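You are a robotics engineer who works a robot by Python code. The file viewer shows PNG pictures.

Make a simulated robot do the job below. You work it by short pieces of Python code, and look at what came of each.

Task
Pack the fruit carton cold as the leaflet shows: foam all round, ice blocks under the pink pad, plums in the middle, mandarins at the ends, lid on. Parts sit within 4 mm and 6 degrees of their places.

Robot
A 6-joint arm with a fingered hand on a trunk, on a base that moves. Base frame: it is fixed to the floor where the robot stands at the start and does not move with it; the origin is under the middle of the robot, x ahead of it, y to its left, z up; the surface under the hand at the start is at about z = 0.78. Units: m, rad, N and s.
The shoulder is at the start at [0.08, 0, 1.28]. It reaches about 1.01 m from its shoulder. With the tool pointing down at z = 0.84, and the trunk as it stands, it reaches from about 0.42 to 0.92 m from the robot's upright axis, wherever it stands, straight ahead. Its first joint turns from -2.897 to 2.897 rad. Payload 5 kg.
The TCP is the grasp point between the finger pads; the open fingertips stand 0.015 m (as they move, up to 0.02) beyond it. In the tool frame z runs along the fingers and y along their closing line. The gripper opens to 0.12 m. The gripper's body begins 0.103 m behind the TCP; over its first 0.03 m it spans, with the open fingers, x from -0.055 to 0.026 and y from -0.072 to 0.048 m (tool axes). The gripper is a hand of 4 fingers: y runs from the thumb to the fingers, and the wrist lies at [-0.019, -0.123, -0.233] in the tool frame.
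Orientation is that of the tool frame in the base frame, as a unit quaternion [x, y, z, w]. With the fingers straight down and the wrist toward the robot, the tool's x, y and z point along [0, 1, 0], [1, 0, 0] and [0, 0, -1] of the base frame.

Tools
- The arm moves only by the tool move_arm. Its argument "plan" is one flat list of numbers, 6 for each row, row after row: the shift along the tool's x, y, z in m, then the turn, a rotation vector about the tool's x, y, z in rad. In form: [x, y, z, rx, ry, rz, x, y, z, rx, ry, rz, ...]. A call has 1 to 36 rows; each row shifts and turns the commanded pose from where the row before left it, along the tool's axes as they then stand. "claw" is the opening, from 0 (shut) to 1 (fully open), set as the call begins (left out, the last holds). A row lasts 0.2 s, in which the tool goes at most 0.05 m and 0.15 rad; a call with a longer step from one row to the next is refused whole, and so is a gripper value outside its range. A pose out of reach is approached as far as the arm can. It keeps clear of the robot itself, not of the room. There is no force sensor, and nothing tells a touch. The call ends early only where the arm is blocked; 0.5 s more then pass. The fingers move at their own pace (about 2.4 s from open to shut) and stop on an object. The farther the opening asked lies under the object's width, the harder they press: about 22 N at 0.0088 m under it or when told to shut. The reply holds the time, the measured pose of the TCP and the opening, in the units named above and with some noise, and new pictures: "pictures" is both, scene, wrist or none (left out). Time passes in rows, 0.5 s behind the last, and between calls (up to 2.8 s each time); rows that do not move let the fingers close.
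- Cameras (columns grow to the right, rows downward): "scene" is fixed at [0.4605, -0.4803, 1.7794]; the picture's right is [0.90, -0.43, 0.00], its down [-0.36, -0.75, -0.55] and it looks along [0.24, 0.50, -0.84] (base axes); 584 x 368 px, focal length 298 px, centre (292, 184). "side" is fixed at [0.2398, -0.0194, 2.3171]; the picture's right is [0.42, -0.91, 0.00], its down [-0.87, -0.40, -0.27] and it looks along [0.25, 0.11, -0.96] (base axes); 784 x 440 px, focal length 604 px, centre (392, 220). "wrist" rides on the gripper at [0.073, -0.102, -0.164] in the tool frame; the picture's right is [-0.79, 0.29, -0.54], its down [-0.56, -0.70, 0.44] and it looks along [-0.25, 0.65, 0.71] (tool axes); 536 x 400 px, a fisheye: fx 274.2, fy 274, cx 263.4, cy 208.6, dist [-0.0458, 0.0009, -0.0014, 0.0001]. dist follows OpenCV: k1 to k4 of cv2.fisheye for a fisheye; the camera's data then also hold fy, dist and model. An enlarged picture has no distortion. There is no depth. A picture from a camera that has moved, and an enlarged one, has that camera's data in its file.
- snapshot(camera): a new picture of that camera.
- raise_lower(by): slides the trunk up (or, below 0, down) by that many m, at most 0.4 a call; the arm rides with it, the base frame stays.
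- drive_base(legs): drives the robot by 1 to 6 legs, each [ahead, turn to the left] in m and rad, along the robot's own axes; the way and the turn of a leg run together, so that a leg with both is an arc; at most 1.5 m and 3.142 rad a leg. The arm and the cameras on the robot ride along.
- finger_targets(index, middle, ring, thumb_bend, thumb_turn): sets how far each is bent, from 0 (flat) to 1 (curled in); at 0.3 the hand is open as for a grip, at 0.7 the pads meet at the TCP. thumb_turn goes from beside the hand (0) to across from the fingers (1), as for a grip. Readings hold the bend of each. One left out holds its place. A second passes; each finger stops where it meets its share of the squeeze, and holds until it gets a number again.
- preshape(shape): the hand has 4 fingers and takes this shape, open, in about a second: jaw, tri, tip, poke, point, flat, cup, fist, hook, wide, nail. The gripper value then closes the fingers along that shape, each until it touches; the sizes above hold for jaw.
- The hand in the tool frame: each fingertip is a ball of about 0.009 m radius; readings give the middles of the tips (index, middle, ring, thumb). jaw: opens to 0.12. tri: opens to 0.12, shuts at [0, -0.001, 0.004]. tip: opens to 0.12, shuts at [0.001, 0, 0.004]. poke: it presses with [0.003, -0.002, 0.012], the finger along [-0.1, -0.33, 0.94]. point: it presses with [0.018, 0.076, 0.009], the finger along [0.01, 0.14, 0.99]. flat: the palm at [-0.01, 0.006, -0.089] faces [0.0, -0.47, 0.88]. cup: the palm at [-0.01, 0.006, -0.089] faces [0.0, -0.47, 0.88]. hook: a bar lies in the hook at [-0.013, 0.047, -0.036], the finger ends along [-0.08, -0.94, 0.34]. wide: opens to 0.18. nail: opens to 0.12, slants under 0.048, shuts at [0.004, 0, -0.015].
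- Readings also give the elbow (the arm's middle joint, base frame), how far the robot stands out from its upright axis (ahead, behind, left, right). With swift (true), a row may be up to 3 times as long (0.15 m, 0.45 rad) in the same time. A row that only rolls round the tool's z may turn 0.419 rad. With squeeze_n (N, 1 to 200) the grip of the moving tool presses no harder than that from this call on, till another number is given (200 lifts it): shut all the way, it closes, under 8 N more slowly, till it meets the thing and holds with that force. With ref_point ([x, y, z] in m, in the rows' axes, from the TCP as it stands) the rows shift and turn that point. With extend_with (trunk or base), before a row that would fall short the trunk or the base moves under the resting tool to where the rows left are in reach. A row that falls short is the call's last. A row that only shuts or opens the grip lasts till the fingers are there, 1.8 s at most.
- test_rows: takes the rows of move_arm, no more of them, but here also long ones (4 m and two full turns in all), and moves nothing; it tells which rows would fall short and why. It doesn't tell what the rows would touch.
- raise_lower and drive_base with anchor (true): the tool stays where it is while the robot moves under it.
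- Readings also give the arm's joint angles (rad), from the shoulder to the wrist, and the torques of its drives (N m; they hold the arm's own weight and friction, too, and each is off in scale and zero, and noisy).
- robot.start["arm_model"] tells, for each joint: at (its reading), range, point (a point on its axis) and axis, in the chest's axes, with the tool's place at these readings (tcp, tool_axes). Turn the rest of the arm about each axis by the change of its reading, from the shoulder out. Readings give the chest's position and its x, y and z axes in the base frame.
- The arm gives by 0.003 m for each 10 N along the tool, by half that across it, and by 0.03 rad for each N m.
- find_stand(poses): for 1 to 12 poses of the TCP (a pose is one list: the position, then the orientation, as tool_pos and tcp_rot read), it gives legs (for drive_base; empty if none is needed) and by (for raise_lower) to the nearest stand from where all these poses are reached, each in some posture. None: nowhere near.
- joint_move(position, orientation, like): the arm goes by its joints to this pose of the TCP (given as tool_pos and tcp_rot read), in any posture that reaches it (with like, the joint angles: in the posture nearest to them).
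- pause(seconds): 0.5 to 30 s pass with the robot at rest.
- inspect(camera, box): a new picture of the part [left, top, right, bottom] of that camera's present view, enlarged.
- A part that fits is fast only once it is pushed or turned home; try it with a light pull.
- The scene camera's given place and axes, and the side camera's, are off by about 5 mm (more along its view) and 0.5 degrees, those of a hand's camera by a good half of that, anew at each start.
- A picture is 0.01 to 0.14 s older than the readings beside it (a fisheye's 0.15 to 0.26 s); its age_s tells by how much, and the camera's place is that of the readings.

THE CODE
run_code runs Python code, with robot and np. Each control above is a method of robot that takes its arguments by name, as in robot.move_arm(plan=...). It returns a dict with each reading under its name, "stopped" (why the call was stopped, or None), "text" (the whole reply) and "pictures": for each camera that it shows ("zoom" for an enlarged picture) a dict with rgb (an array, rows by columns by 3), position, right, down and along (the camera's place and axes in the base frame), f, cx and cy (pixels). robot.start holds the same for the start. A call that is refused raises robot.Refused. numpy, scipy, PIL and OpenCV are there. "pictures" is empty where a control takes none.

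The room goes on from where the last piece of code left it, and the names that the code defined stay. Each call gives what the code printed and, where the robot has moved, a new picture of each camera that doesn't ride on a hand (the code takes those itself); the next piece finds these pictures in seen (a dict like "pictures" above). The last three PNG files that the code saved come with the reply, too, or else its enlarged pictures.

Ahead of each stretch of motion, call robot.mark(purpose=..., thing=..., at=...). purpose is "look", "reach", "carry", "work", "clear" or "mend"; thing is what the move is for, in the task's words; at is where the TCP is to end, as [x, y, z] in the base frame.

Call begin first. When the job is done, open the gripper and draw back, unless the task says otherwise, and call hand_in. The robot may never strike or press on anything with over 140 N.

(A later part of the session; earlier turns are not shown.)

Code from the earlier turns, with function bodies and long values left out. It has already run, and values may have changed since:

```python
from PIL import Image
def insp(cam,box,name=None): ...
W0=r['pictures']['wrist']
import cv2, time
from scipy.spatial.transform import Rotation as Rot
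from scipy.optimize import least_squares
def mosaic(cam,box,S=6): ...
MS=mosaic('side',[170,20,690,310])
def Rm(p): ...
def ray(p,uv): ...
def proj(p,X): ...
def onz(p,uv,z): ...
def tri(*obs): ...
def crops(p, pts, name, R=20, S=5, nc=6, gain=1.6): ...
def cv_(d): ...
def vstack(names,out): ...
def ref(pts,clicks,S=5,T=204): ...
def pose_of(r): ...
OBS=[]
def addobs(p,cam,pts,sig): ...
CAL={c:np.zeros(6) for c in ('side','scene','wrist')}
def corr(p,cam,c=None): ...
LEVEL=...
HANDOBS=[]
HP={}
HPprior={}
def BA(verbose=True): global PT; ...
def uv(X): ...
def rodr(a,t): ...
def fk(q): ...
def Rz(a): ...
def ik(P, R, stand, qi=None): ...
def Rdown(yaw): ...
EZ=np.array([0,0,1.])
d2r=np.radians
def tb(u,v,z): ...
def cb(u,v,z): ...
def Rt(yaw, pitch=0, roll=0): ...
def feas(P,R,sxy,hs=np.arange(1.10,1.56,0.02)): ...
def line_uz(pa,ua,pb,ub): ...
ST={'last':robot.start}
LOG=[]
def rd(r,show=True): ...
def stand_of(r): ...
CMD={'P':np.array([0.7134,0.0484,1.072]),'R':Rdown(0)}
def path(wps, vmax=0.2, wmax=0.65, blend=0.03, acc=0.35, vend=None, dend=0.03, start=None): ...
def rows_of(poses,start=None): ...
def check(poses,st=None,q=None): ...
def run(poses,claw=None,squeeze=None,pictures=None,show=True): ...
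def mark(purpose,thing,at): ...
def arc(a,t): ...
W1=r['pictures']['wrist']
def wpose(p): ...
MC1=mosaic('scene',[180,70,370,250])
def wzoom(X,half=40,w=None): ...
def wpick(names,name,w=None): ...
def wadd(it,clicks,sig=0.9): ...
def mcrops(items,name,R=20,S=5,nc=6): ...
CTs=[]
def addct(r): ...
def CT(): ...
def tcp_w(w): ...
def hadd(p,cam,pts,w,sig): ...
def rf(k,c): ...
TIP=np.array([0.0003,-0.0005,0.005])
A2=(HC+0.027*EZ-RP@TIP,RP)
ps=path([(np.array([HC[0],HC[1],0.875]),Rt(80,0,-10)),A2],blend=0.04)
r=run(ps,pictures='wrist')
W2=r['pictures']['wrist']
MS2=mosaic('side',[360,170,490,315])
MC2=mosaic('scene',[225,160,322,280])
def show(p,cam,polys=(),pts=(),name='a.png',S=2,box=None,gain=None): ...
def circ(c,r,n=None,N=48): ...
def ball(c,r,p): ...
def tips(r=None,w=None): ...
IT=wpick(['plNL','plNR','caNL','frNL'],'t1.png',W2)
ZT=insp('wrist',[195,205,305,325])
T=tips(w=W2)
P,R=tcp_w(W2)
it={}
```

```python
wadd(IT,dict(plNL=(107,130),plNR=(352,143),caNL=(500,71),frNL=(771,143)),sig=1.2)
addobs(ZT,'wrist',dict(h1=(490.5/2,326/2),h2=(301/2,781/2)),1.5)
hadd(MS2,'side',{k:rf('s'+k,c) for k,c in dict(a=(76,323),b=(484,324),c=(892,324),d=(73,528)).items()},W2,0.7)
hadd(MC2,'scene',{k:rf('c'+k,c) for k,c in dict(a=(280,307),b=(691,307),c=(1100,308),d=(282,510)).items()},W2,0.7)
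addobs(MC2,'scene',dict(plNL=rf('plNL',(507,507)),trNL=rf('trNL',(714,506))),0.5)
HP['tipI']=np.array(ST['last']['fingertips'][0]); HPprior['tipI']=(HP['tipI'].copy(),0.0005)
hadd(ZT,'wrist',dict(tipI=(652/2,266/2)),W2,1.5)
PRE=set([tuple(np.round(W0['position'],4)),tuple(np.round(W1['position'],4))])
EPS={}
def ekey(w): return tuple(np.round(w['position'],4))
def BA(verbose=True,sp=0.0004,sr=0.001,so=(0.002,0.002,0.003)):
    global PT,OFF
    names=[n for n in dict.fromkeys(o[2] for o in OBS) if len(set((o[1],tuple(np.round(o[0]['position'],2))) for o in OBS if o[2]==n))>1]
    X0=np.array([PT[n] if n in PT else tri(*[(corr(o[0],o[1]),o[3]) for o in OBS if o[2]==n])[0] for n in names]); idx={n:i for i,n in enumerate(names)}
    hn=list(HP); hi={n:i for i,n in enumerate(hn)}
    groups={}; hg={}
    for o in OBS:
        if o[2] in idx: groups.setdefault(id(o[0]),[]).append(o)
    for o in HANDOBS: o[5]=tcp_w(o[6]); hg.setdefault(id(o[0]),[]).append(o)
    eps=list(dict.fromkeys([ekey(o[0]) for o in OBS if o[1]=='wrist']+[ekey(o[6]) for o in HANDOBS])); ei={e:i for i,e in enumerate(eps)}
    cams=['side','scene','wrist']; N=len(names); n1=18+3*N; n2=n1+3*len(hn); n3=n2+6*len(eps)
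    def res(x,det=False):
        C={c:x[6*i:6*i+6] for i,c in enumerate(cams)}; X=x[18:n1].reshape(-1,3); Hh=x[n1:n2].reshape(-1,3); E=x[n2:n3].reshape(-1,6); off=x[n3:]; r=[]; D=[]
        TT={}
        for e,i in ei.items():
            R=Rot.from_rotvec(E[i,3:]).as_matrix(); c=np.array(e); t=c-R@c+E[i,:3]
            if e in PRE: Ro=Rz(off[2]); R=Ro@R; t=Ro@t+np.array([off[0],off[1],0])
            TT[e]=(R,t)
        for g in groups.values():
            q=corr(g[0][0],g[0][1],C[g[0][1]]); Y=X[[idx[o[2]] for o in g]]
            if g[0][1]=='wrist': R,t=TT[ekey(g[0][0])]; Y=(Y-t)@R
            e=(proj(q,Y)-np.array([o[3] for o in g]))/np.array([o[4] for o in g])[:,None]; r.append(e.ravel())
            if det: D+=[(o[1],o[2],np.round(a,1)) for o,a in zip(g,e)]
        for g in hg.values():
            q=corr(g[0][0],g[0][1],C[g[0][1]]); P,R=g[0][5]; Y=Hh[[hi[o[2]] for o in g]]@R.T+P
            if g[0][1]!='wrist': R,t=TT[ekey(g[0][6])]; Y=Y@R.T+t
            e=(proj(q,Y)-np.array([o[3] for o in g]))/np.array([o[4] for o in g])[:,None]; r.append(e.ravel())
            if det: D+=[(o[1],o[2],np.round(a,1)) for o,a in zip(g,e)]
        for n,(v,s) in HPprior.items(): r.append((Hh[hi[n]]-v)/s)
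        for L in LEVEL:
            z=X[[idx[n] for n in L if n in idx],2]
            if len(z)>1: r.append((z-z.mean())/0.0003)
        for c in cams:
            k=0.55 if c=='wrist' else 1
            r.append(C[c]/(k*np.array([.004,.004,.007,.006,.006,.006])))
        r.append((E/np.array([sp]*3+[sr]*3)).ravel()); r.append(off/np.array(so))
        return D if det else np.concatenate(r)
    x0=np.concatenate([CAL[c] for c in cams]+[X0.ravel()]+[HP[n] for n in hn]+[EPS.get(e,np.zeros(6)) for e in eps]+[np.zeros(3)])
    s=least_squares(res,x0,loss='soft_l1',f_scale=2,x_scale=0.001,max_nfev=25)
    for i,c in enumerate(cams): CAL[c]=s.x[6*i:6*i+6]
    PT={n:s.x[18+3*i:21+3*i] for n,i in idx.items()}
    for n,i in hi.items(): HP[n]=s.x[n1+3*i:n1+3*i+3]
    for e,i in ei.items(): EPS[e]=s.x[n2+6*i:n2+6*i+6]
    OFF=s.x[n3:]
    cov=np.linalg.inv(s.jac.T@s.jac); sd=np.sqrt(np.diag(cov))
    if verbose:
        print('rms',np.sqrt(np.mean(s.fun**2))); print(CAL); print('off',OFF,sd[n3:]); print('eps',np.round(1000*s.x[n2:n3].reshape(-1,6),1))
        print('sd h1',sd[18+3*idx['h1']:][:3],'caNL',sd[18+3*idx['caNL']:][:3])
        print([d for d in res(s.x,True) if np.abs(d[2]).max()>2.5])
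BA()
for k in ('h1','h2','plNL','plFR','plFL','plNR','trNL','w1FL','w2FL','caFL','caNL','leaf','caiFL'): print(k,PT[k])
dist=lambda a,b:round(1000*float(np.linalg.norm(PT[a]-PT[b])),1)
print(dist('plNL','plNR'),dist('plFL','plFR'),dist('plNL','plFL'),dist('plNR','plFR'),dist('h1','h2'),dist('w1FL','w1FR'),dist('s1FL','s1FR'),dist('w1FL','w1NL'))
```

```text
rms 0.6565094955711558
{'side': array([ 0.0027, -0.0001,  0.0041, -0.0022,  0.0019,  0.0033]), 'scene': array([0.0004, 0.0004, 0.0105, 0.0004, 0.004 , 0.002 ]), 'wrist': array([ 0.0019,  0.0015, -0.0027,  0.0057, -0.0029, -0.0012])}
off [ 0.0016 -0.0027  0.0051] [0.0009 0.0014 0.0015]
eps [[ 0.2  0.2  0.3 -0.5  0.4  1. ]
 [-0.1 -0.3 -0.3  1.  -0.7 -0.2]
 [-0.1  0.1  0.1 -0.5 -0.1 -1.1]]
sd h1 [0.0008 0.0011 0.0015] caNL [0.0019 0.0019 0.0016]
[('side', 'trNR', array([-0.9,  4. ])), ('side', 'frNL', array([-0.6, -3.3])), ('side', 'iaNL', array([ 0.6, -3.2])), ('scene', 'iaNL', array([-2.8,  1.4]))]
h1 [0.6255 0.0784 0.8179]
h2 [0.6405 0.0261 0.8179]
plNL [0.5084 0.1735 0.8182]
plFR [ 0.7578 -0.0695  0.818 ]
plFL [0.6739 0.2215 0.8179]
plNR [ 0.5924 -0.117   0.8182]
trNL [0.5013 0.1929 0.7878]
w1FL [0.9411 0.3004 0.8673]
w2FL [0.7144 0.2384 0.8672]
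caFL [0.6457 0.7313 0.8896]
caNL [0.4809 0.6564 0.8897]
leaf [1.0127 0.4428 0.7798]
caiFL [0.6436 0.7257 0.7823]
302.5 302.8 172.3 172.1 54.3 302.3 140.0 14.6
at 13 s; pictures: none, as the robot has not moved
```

```python
def sync(r=None):
    r=r or ST['last']; P,R=pose_of(r)
    if 'wrist' in r.get('pictures',{}):
        P2,R=tcp_w(r['pictures']['wrist']); P=P2
    CMD['P'],CMD['R']=P,R
P,R=tcp_w(W2); q=corr(ZT,'wrist')
for n,u_,xx in (('DIP',(750/2,165/2),0.002),):
    o,d=ray(q,u_); o=R.T@(o-P); d=R.T@d; print(n,o+d*(xx-o[0])/d[0])
HC=(PT['h1']+PT['h2'])/2; dh=PT['plFL']-PT['plFR']+PT['plNL']-PT['plNR']; yawP=np.degrees(np.arctan2(dh[1],dh[0])); print(HC,yawP,(PT['plFL']+PT['plFR']+PT['plNL']+PT['plNR'])/4)
RP=Rt(yawP,0,-12); sync()
G1=(HC-0.0040*EZ-RP@TIP,RP)
mark('reach','foam floor plate',G1[0])
ps=path([(G1[0]+0.017*EZ,RP),G1],vmax=0.05,blend=0.008); ps.append(ps[-1]); check(ps)
r=run(ps,claw=0.033/0.12,pictures='wrist'); addct(r); print(r['fingertips']); W3=r['pictures']['wrist']; print(tcp_w(W3)[0]-CMD['P'])
ZT=insp('wrist',[195,205,305,325]); T=tips(w=W3); print(T[[0,3]])
show(ZT,'wrist',[circ(PT['h1'],0.013),circ(PT['h2'],0.013),ball(T[0],0.009,ZT),ball(T[3],0.009,ZT)],name='b.png')
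```

```text
DIP [ 0.002   0.0295 -0.013 ]
[0.633  0.0523 0.8179] 106.10528619623157 [0.6332 0.0521 0.8181]
rows 5 max err 0.0000 min elbow bend 1.81 min j6 -1.92 elbow z min 0.99 max dq 0.03
t=13.6 stopped None pos [0.6305 0.0542 0.823 ] yaw 106.13 z [ 0.206   0.0494 -0.9773] w 0.0333
   off cmd mm [-1.7  1.7  4.1] deg [-0.49 -0.37  0.03]
[[0.0004, 0.0259, 0.0054], [-0.0106, -0.0046, -0.0555], [-0.0329, -0.0077, -0.0655], [0.0001, -0.0251, 0.0028]]
[-0.0015  0.0002  0.0038]
[[0.6242 0.0777 0.817 ]
 [0.6381 0.0287 0.8202]]
at 14 s; pictures: scene, side, b.png
```

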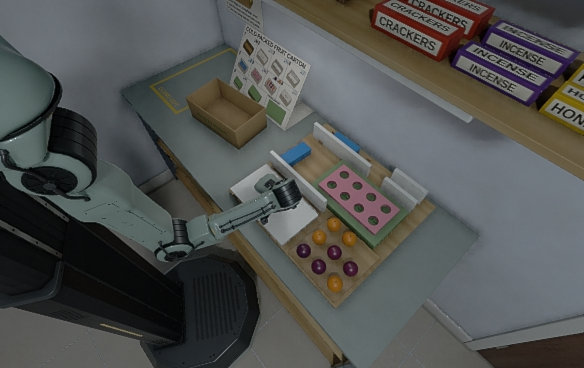

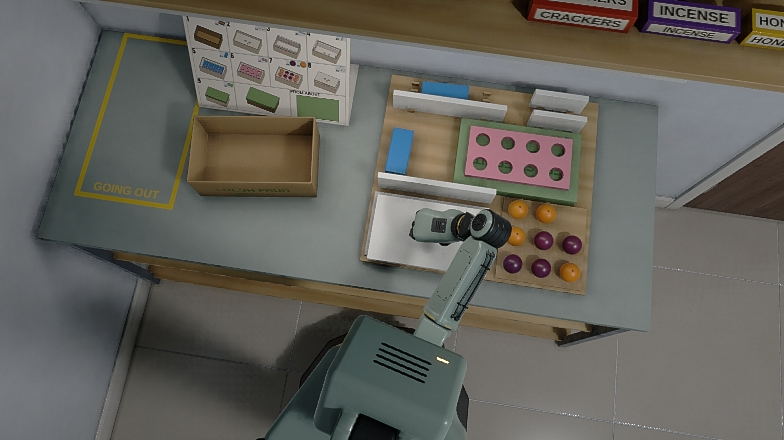

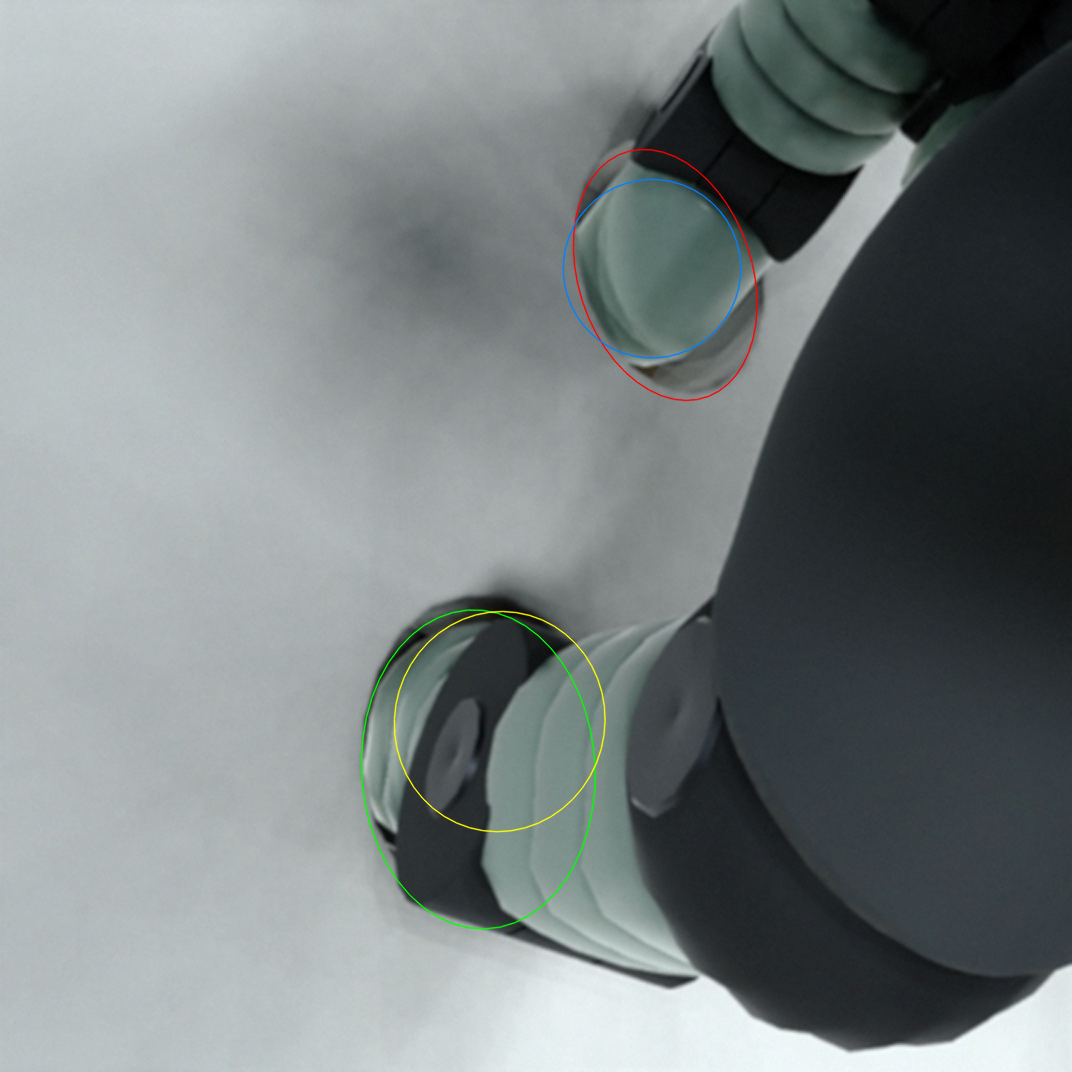

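```python
for l in LOG[-3:]: print(l['clock'],l['joint torques'],l['joint angles'])
r=rd(robot.pause(seconds=0.5)); print(r['fingertips'],r['joint torques'],r['bend'])
W3=robot.snapshot(camera='wrist')['pictures']['wrist']; print(tcp_w(W3)[0]-CMD['P'])
ZT=insp('wrist',[195,205,305,325]); T=tips(w=W3); print(T[[0,3]])
show(ZT,'wrist',[circ(PT['h1'],0.013),circ(PT['h2'],0.013),ball(T[0],0.009,ZT),ball(T[3],0.009,ZT)],name='b.png')
m=mosaic('side',[360,185,490,258]); show(m,'side',[[PT[k] for k in ('plFL','plFR','plNR','plNL','plFL')]],name='a.png')
```

```text
9.6 [0.79, 6.14, -1.52, 8.08, 1.01, 0.75, 0.09] [-0.244, -0.108, 0.0, 2.332, 0.278, -1.621, -0.485]
12.5 [0.39, 9.12, -1.6, 8.0, 1.81, -0.03, 0.18] [-0.087, 0.054, 0.0, 1.897, 0.731, -1.936, -1.752]
13.6 [-0.24, 5.92, -1.54, 5.75, 0.89, -0.1, 0.05] [-0.105, 0.044, 0.0, 1.826, 0.696, -1.866, -1.81]
t=14.1 stopped None pos [0.6306 0.0544 0.8227] yaw 106.12 z [ 0.2063  0.0474 -0.9773] w 0.0335
[[0.0004, 0.0259, 0.0054], [-0.0107, -0.0043, -0.0561], [-0.0329, -0.0077, -0.0655], [0.0001, -0.0251, 0.0028]] [0.57, 6.3, -1.49, 5.94, 1.0, 0.01, 0.12] [0.58, 0.93, 0.95, 0.58, 1.0]
[-0.0002  0.0006  0.0036]
[[0.6256 0.0782 0.8167]
 [0.6393 0.0291 0.82  ]]
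at 14 s; pictures: scene, side, b.png, a.png
```

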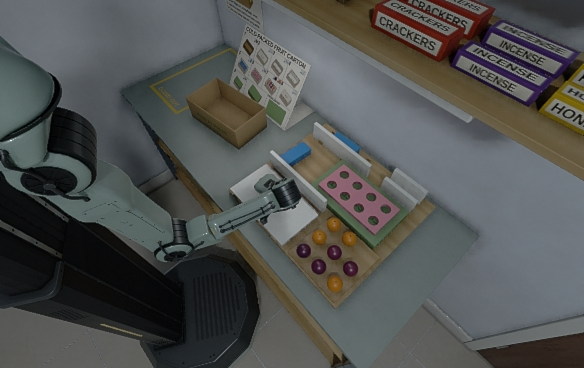

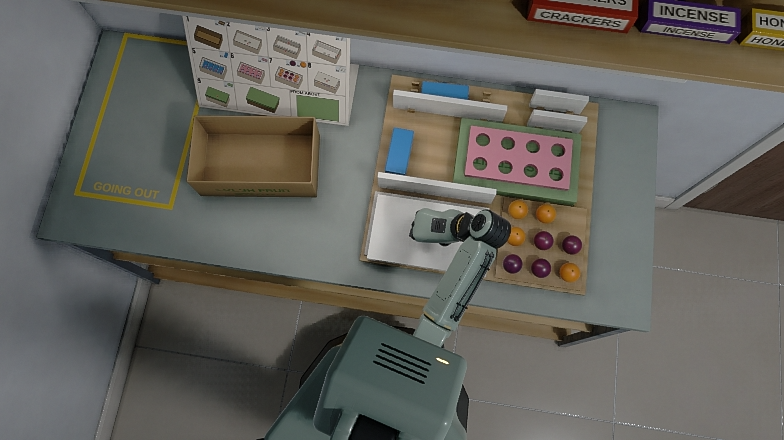

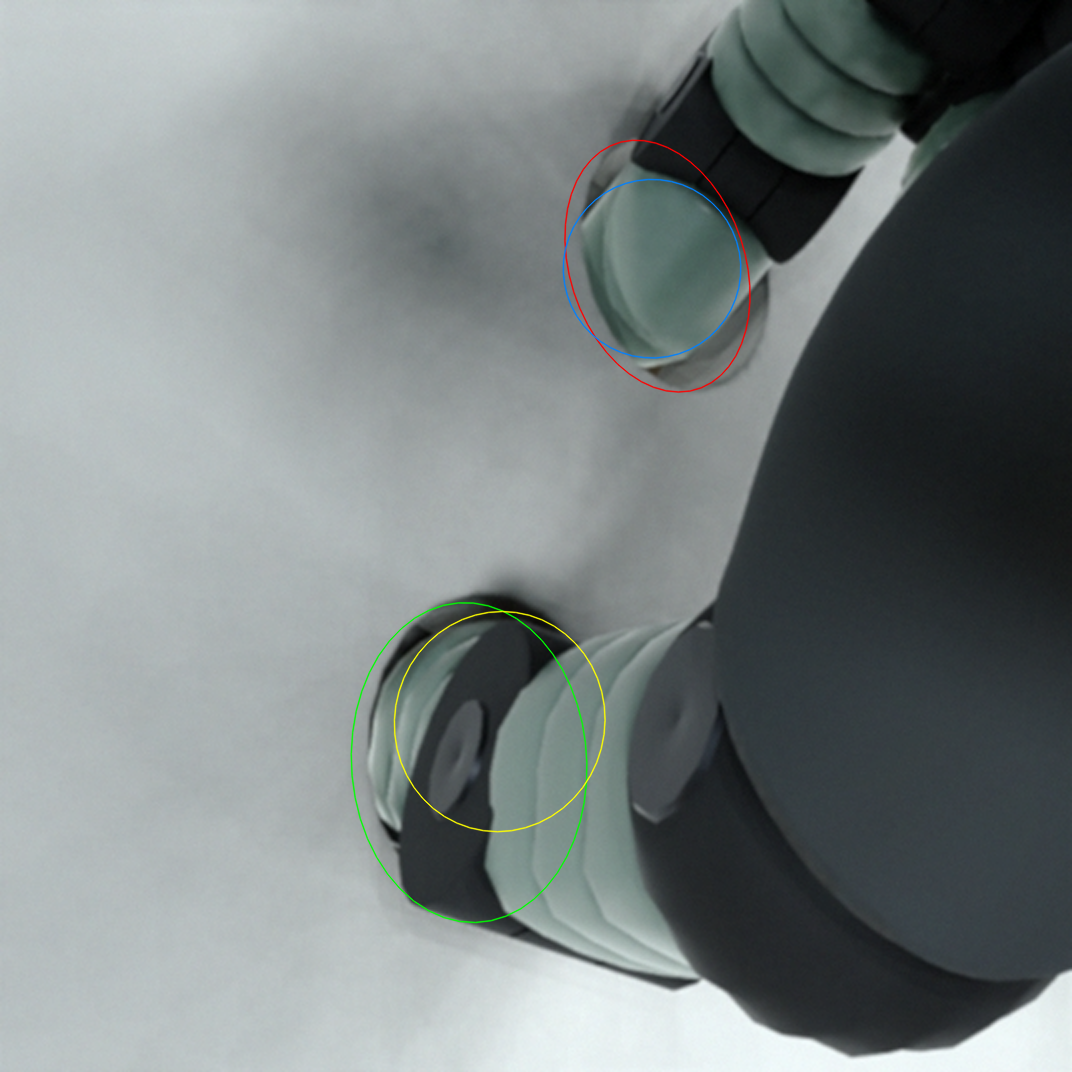

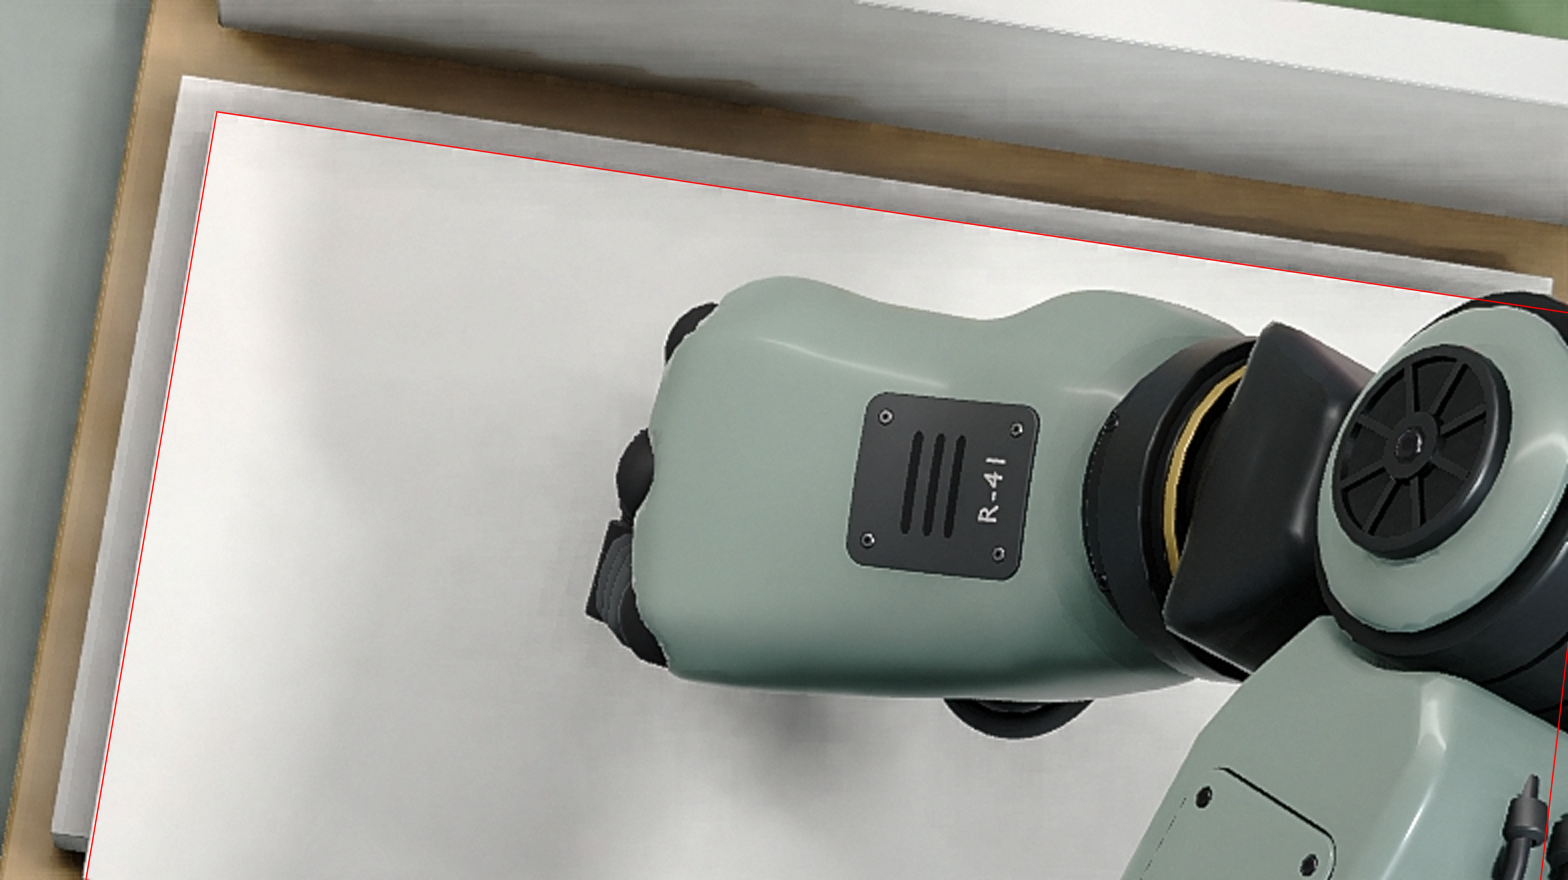

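```python
def rel(d,R=None): return (CMD['P']+np.array(d,float),CMD['R'] if R is None else R)
mark('reach','foam floor plate',G1[0])
g=rel(0.0008*RP[:,1]+0.001*RP[:,0]*(-1))
r=run([g,g,g],claw=0.029/0.12,pictures='wrist'); addct(r); print(r['fingertips'],r['joint torques']); W3=r['pictures']['wrist']; print(tcp_w(W3)[0]-CMD['P'])
ZT=insp('wrist',[195,205,305,325]); T=tips(w=W3); print(T[[0,3]])
show(ZT,'wrist',[circ(PT['h1'],0.013),circ(PT['h2'],0.013),ball(T[0],0.009,ZT),ball(T[3],0.009,ZT)],name='b.png')
```

```text
t=15.2 stopped None pos [0.6309 0.0546 0.819 ] yaw 106.16 z [ 0.2035  0.0531 -0.9776] w 0.0276
   off cmd mm [-2.   1.  -0.1] deg [-0.28 -0.22  0.05]
[[0.0016, 0.0205, 0.0048], [-0.0107, -0.0045, -0.0649], [-0.0329, -0.0079, -0.0726], [-0.0003, -0.0238, 0.0034]] [0.97, 8.09, -1.27, 6.78, 1.34, 0.07, 0.08]
[-0.0016  0.0002  0.0003]
[[0.625  0.0733 0.8142]
 [0.6388 0.0312 0.8163]]
at 15 s; pictures: scene, side, b.png
```

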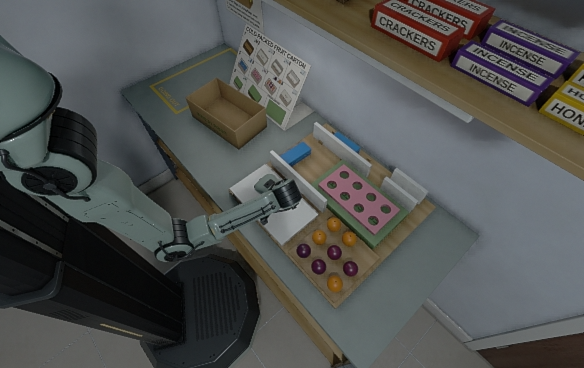

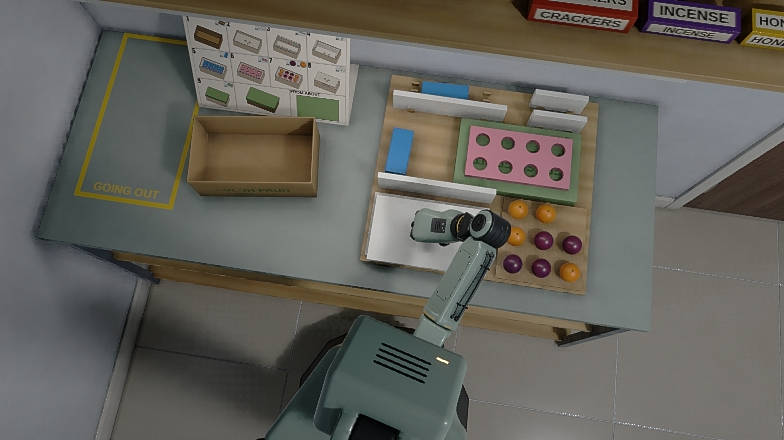

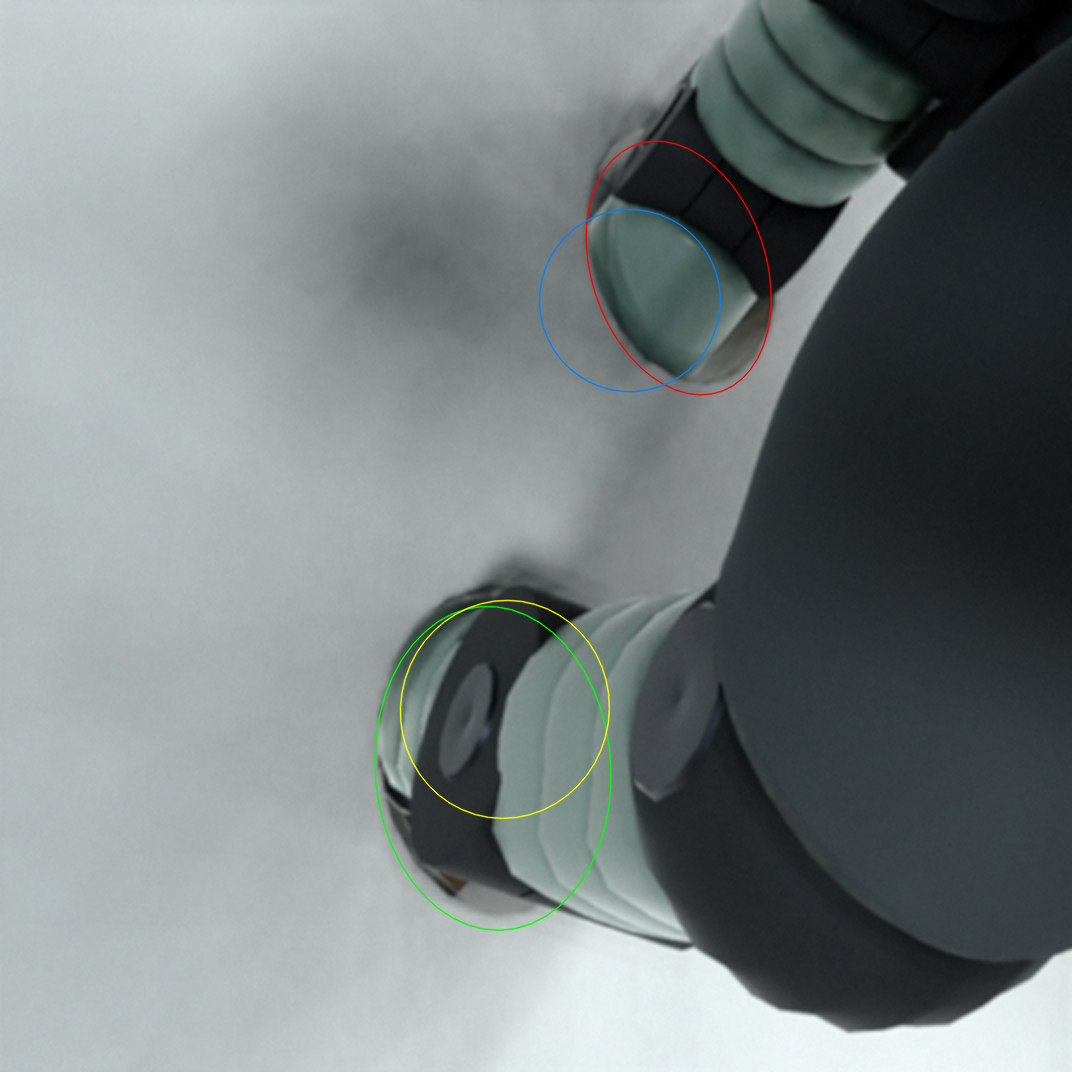

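```python
mark('reach','foam floor plate',G1[0])
r=run([rel([0,0,0])],claw=0.0,squeeze=8,pictures='wrist'); addct(r); print(r['fingertips'],r['joint torques'])
PG=(pose_of(r)[0]+tcp_w(r['pictures']['wrist'])[0])/2; RG_=tcp_w(r['pictures']['wrist'])[1]; print(PG-CMD['P'])
cS=corr(MS,'side'); cC1=corr(MC1,'scene')
caNR=tri((cS,(851,984)),(cC1,(328.5,370)))[0]; caFR=tri((cS,(871,582.5)),(cC1,(513.5,226)))[0]
print(caNR,caFR,PT['caFL'],PT['caNL'])
CC=(caNR+caFR+PT['caFL']+PT['caNL'])/4; d=PT['caFL']-caFR+PT['caNL']-caNR; print(CC,np.degrees(np.arctan2(d[1],d[0])),np.linalg.norm(d)/2,np.linalg.norm(caFR-caNR),np.linalg.norm(PT['caFL']-PT['caNL']))
```

```text
t=15.9 stopped None pos [0.6311 0.0545 0.8185] yaw 106.17 z [ 0.2032  0.055  -0.9776] w 0.0294
   off cmd mm [-1.8  0.9 -0.6] deg [-0.17 -0.21  0.07]
[[0.0016, 0.0205, 0.0048], [-0.011, -0.0036, -0.0674], [-0.0337, -0.0064, -0.0766], [0.0001, -0.0229, 0.0025]] [0.96, 8.21, -1.4, 7.53, 1.25, -0.03, 0.15]
[-0.0015  0.0005 -0.0004]
[0.608  0.3703 0.8923] [0.7726 0.4451 0.8923] [0.6457 0.7313 0.8896] [0.4809 0.6564 0.8897]
[0.6268 0.5508 0.891 ] 113.93919873338949 0.3130627307748884 0.18078900094089043 0.1810306077504313
at 16 s; pictures: scene, side
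```

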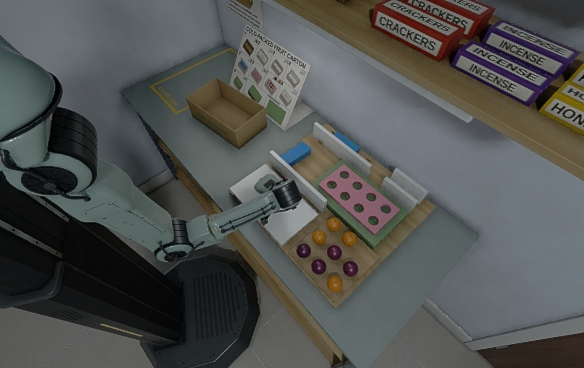

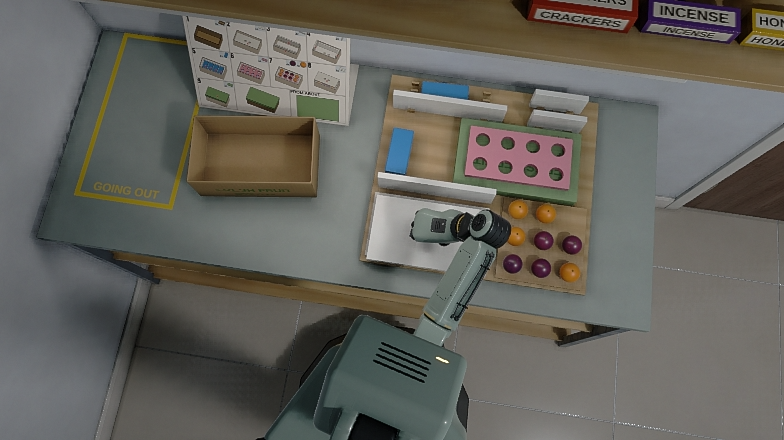

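```python
from scipy.ndimage import map_coordinates
def find_edge(p,cam,A,B,w=8,pol=0,n=40,thr=2.0,trim=0.04):
    q=corr(p,cam); t=np.linspace(trim,1-trim,n); X=A+np.outer(t,B-A)
    front=((X-q['position'])@q['along'])>0.02
    uv_=proj(q,X); uv2=proj(q,X+(B-A)*1e-3); tg=uv2-uv_; tg/=np.linalg.norm(tg,axis=1)[:,None]; nr=np.column_stack([-tg[:,1],tg[:,0]])
    H,W=p['rgb'].shape[:2]; ok=front&(uv_[:,0]>w+4)&(uv_[:,0]<W-w-4)&(uv_[:,1]>w+4)&(uv_[:,1]<H-w-4)
    if ok.sum()<4: return None
    if 'flt' not in p: p['flt']=cv2.GaussianBlur(p['rgb'].astype(np.float32),(0,0),0.8)
    t,uv_,tg,nr=t[ok],uv_[ok],tg[ok],nr[ok]; s=np.arange(-w-1,w+1.01,0.25); a=np.array([-2,-1,0,1,2.])
    Pn=uv_[:,None,None,:]+s[None,:,None,None]*nr[:,None,None,:]+a[None,None,:,None]*tg[:,None,None,:]-0.5
    I=np.stack([map_coordinates(p['flt'][...,c],[Pn[...,1],Pn[...,0]],order=1).mean(-1) for c in range(3)],-1)
    G=(I[:,4:]-I[:,:-4]); s=s[2:-2]
    if pol==0: g=np.linalg.norm(G,axis=-1)/1.73
    elif np.ndim(pol)==0: g=np.maximum(pol*G.mean(-1),0)
    else: g=np.maximum(G@np.array(pol,float),0)
    gs=np.sqrt(g); tt=(t-t[0])/max(t[-1]-t[0],1e-6); best=(-1,0,0); m=len(s); cand=np.arange(0,m,2)
    for i0 in cand:
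        idx=np.rint(i0+np.outer(cand-i0,tt)).astype(int); sc=gs[np.arange(len(t))[None,:],idx].sum(1); j=sc.argmax()
        if sc[j]>best[0]: best=(sc[j],i0,cand[j])
    idx=np.rint(best[1]+(best[2]-best[1])*tt).astype(int); out=[]
    for k,i in enumerate(idx):
        lo,hi=max(i-5,0),min(i+6,m); j=lo+g[k,lo:hi].argmax()
        if j in (lo,hi-1) or g[k,j]<thr: continue
        y0,y1,y2=g[k,j-1:j+2]; o=s[j]+0.25*0.5*(y0-y2)/min(y0-2*y1+y2,-1e-6)
        out.append((t[k],*(uv_[k]+o*nr[k]),*nr[k],o,g[k,j]))
    return np.array(out) if len(out)>=4 else None
def fit_edges(model,x0,views,sig0,ws=(10,4),verbose=True):
    # model(x)-> dict name:(A,B); views: list of (picture,cam,{edge:pol},sigma px)
    x=np.array(x0,float); x00=x.copy()
    for w in ws:
        E=model(x); ob=[]
        for p,cam,ed,sg in views:
            for n,pol in ed.items():
                o=find_edge(p,cam,*E[n],w=w,pol=pol)
                if o is not None: ob.append((corr({k:v for k,v in p.items() if k not in('rgb','flt')},cam),cam,n,o,sg))
        def res(x,det=False):
            E=model(x); r=[]
            for q,cam,n,o,sg in ob:
                A,B=E[n]; r.append(((proj(q,A+np.outer(o[:,0],B-A))-o[:,1:3])*o[:,3:5]).sum(1)/(1 if det else sg*np.sqrt(max(len(o)/6,1))))
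            return r if det else np.concatenate(r+[(x-x00)/np.array(sig0)])
        s=least_squares(res,x,loss='soft_l1',f_scale=1.0,x_scale=np.array(sig0)); x=s.x
    sd=np.sqrt(np.diag(np.linalg.inv(s.jac.T@s.jac)))
    if verbose: print(' '.join('%s:%s(n%d %.1f/%.1f)'%(o[1][:2],o[2],len(r),np.mean(r),np.std(r)) for o,r in zip(ob,res(x,True))))
    return x,sd
def rect_edges(c,R,a,b,pre=''):
    # a: half size along R[:,0] (far), b: half size along R[:,1] (left); edges run clockwise seen from above
    FL,FR,NR,NL=[c+R@np.array([sx*a,sy*b,0]) for sx,sy in ((1,1),(1,-1),(-1,-1),(-1,1))]
    return {pre+'F':(FL,FR),pre+'R':(FR,NR),pre+'N':(NR,NL),pre+'L':(NL,FL)}
def carton(x):
    cx,cy,yaw,zt,a,b,t,zb=x; R=Rz(yaw); c=np.array([cx,cy,zt]); E=rect_edges(c,R,a,b,'o'); E.update(rect_edges(c,R,a-t,b-t,'i')); E.update(rect_edges(np.array([cx,cy,zb]),R,a,b,'b'))
    for k,n in (('FL','F'),('FR','R'),('NR','N'),('NL','L')): E['v'+k]=(E['o'+n][0],E['b'+n][0])
    return E
XC=[CC[0],CC[1],d2r(23.94),0.891,0.0905,0.1565,0.003,0.7795]
views=[(MS,'side',dict(oF=0,oL=0,bN=0,vNL=0,vFR=0,bR=0),0.7),(MC1,'scene',dict(oF=0,oL=0,bN=0,bR=0,vNL=0,vFR=0),0.5)]
XC,sd=fit_edges(carton,XC,views,[.003,.003,.01,.003,.002,.002,.001,.001],ws=(5,3)); print(XC,sd,np.degrees(XC[2]))
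E=carton(XC); show(MS,'side',[np.array(v) for k,v in E.items() if k[0] in 'ob'],name='a.png',box=[80,550,930,1090]); show(MC1,'scene',[np.array(v) for k,v in E.items() if k[0] in 'ob'],name='b.png',box=[20,30,540,490],S=2)
```

```text
si:oF(n40 0.5/0.6) si:oL(n40 1.0/0.2) si:bN(n40 0.1/0.2) si:vNL(n37 0.9/0.6) si:vFR(n40 -0.1/0.1) si:bR(n40 0.9/0.2) sc:oF(n39 0.1/0.4) sc:oL(n40 -0.7/0.2) sc:bN(n40 0.2/0.1) sc:bR(n40 -0.3/0.1) sc:vNL(n40 -0.3/0.1) sc:vFR(n37 -0.6/0.4)
[0.627  0.5507 0.424  0.8916 0.0903 0.1551 0.003  0.7772] [0.0001 0.0002 0.0007 0.0003 0.0001 0.0001 0.001  0.0003] 24.292453613305955
at 16 s; pictures: a.png, b.png
```

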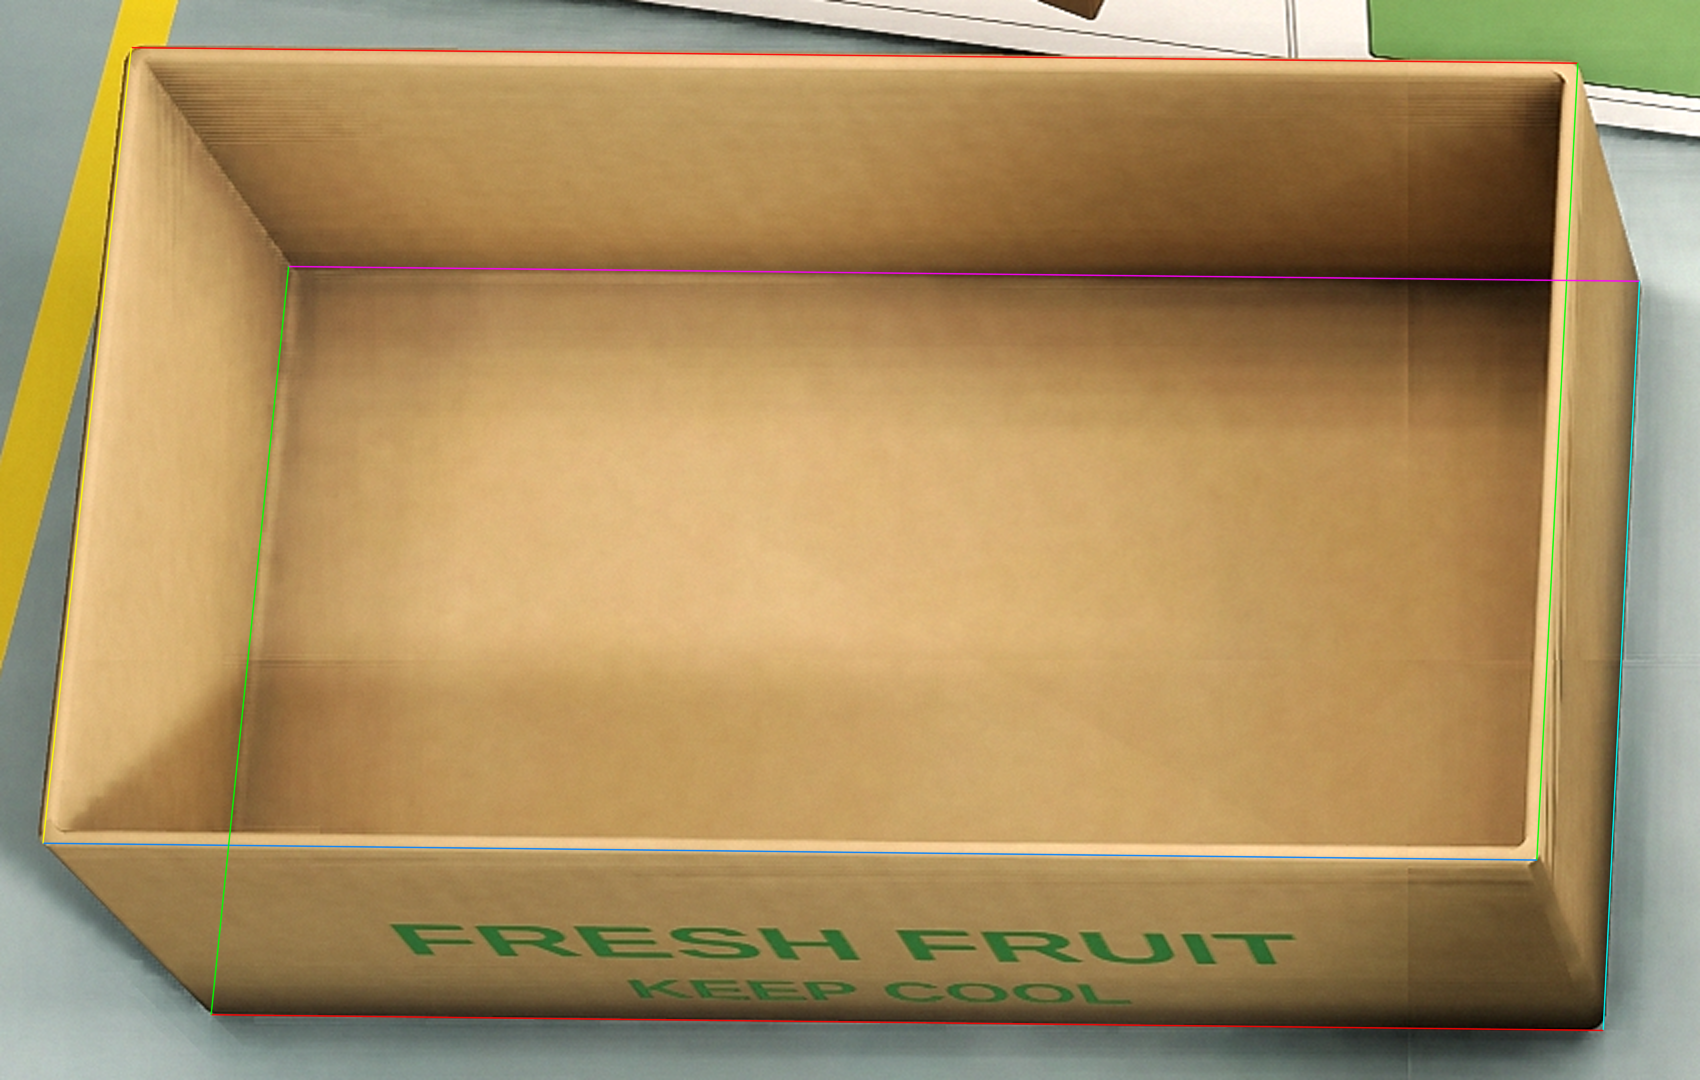

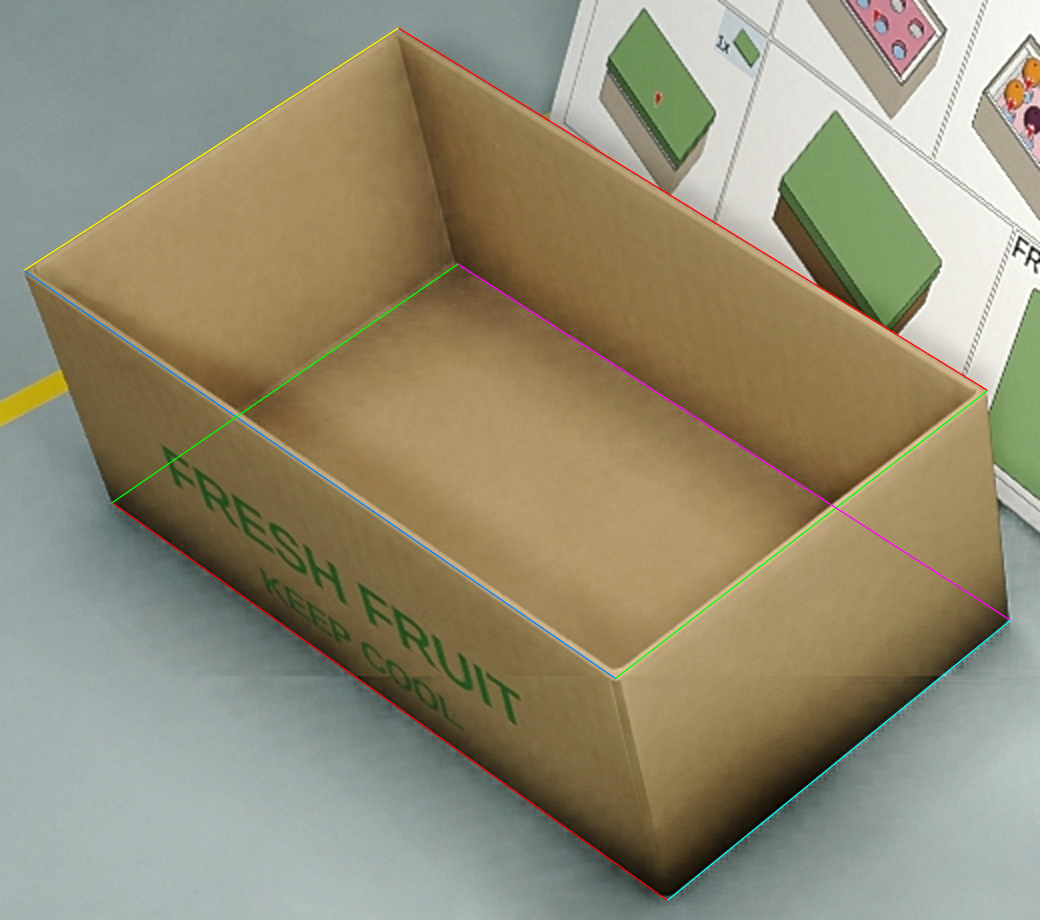

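```python
CC=np.array([XC[0],XC[1],0]); ca=XC[2]; CU=np.array([np.cos(ca),np.sin(ca),0]); CV=np.array([-np.sin(ca),np.cos(ca),0]); CY=np.degrees(ca)
CMD['P'],CMD['R']=PG.copy(),RG_
# plate (top centre, axes) in the tool frame
PLo=RG_.T@(np.array([0.6328,0.0530,0.818])-PG); PLR=RG_.T@Rz(d2r(yawP-90))
def tool_for(c,Ro,o,Rr):
    R=Ro@Rr.T; return (c-R@o,R)
H1=tool_for(cb(0,0,0.921),Rz(ca),PLo,PLR)
wps=[(PG+0.04*EZ,RG_),(tb(.63,-.02,0.93),Rt(108,0,-12)),(tb(.70,.2,0.935),Rt(112,0,-12)),(H1[0]+0.008*EZ,H1[1]),H1]
ps=path(wps,vmax=0.18,blend=0.025,acc=0.25); ps.append(ps[-1]); ok=check(ps)
for p,R in ps[:12]: print(uv(p))
```

```text
rows 20 max err 0.0000 min elbow bend 1.21 min j6 -1.97 elbow z min 0.99 max dq 0.11
[ 0.622  -0.1215  0.8246]
[ 0.622  -0.1211  0.8405]
[ 0.6228 -0.1112  0.8639]
[ 0.6249 -0.084   0.885 ]
[ 0.6272 -0.0547  0.9056]
[ 0.6304 -0.0245  0.9246]
[0.6394 0.0094 0.9307]
[0.6502 0.0436 0.9314]
[0.6611 0.0778 0.9322]
[0.672 0.112 0.933]
[0.6829 0.1462 0.9338]
[0.6938 0.1804 0.9345]
at 16 s; pictures: none, as the robot has not moved
```

```python
mark('carry','foam floor plate',H1[0])
r=run(ps,pictures='wrist'); addct(r); print(r['fingertips'])
def grab(r=None,sbox=[180,95,335,220],cbox=[175,70,272,160]):
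    r=r or ST['last']
    w=robot.snapshot(camera='wrist')['pictures']['wrist']
    return mosaic('side',sbox),mosaic('scene',cbox),w
ms,mc,w=grab(sbox=[180,95,440,220],cbox=[175,70,272,190])
def plate(x,a=0.086,b=0.1512,h=0.015):
    R=Rot.from_rotvec(x[3:6]).as_matrix()@Rz(ca); c=np.array(x[:3]); E=rect_edges(c,R,a,b,'t'); E.update(rect_edges(c-h*R[:,2],R,a,b,'b')); return E
P,R=tcp_w(w); xp=np.concatenate([P+R@PLo,Rot.from_matrix(R@PLR@Rz(ca).T).as_rotvec()]); print(xp)
def polys(E,pre): return [np.array([E[pre+k][0] for k in 'FRNLF'])]
def dense(pl,n=12): return np.vstack([np.linspace(pl[i],pl[i+1],n) for i in range(len(pl)-1)])
pl=polys(plate(xp),'t')+polys(carton(XC),'o')
show(ms,'side',pl,name='a.png',S=1,box=[0,0,1100,880]); show(mc,'scene',pl,name='b.png',S=1.5); show(w,'wrist',[dense(a) for a in pl],name='c.png')
```

```text
t=20.4 stopped None pos [0.6251 0.5521 0.9208] yaw 114.59 z [ 0.1912  0.0844 -0.9779] w 0.0245
   off cmd mm [-0.4  0.6 -0.9] deg [0.06 0.12 0.23]
[[0.0017, 0.0199, 0.0053], [-0.0116, -0.0038, -0.0655], [-0.0331, -0.0054, -0.0744], [0.0004, -0.0232, 0.0043]]
[ 0.6267  0.5508  0.9195  0.0005 -0.0006  0.0019]
at 20 s; pictures: scene, side, a.png, b.png, c.png
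```

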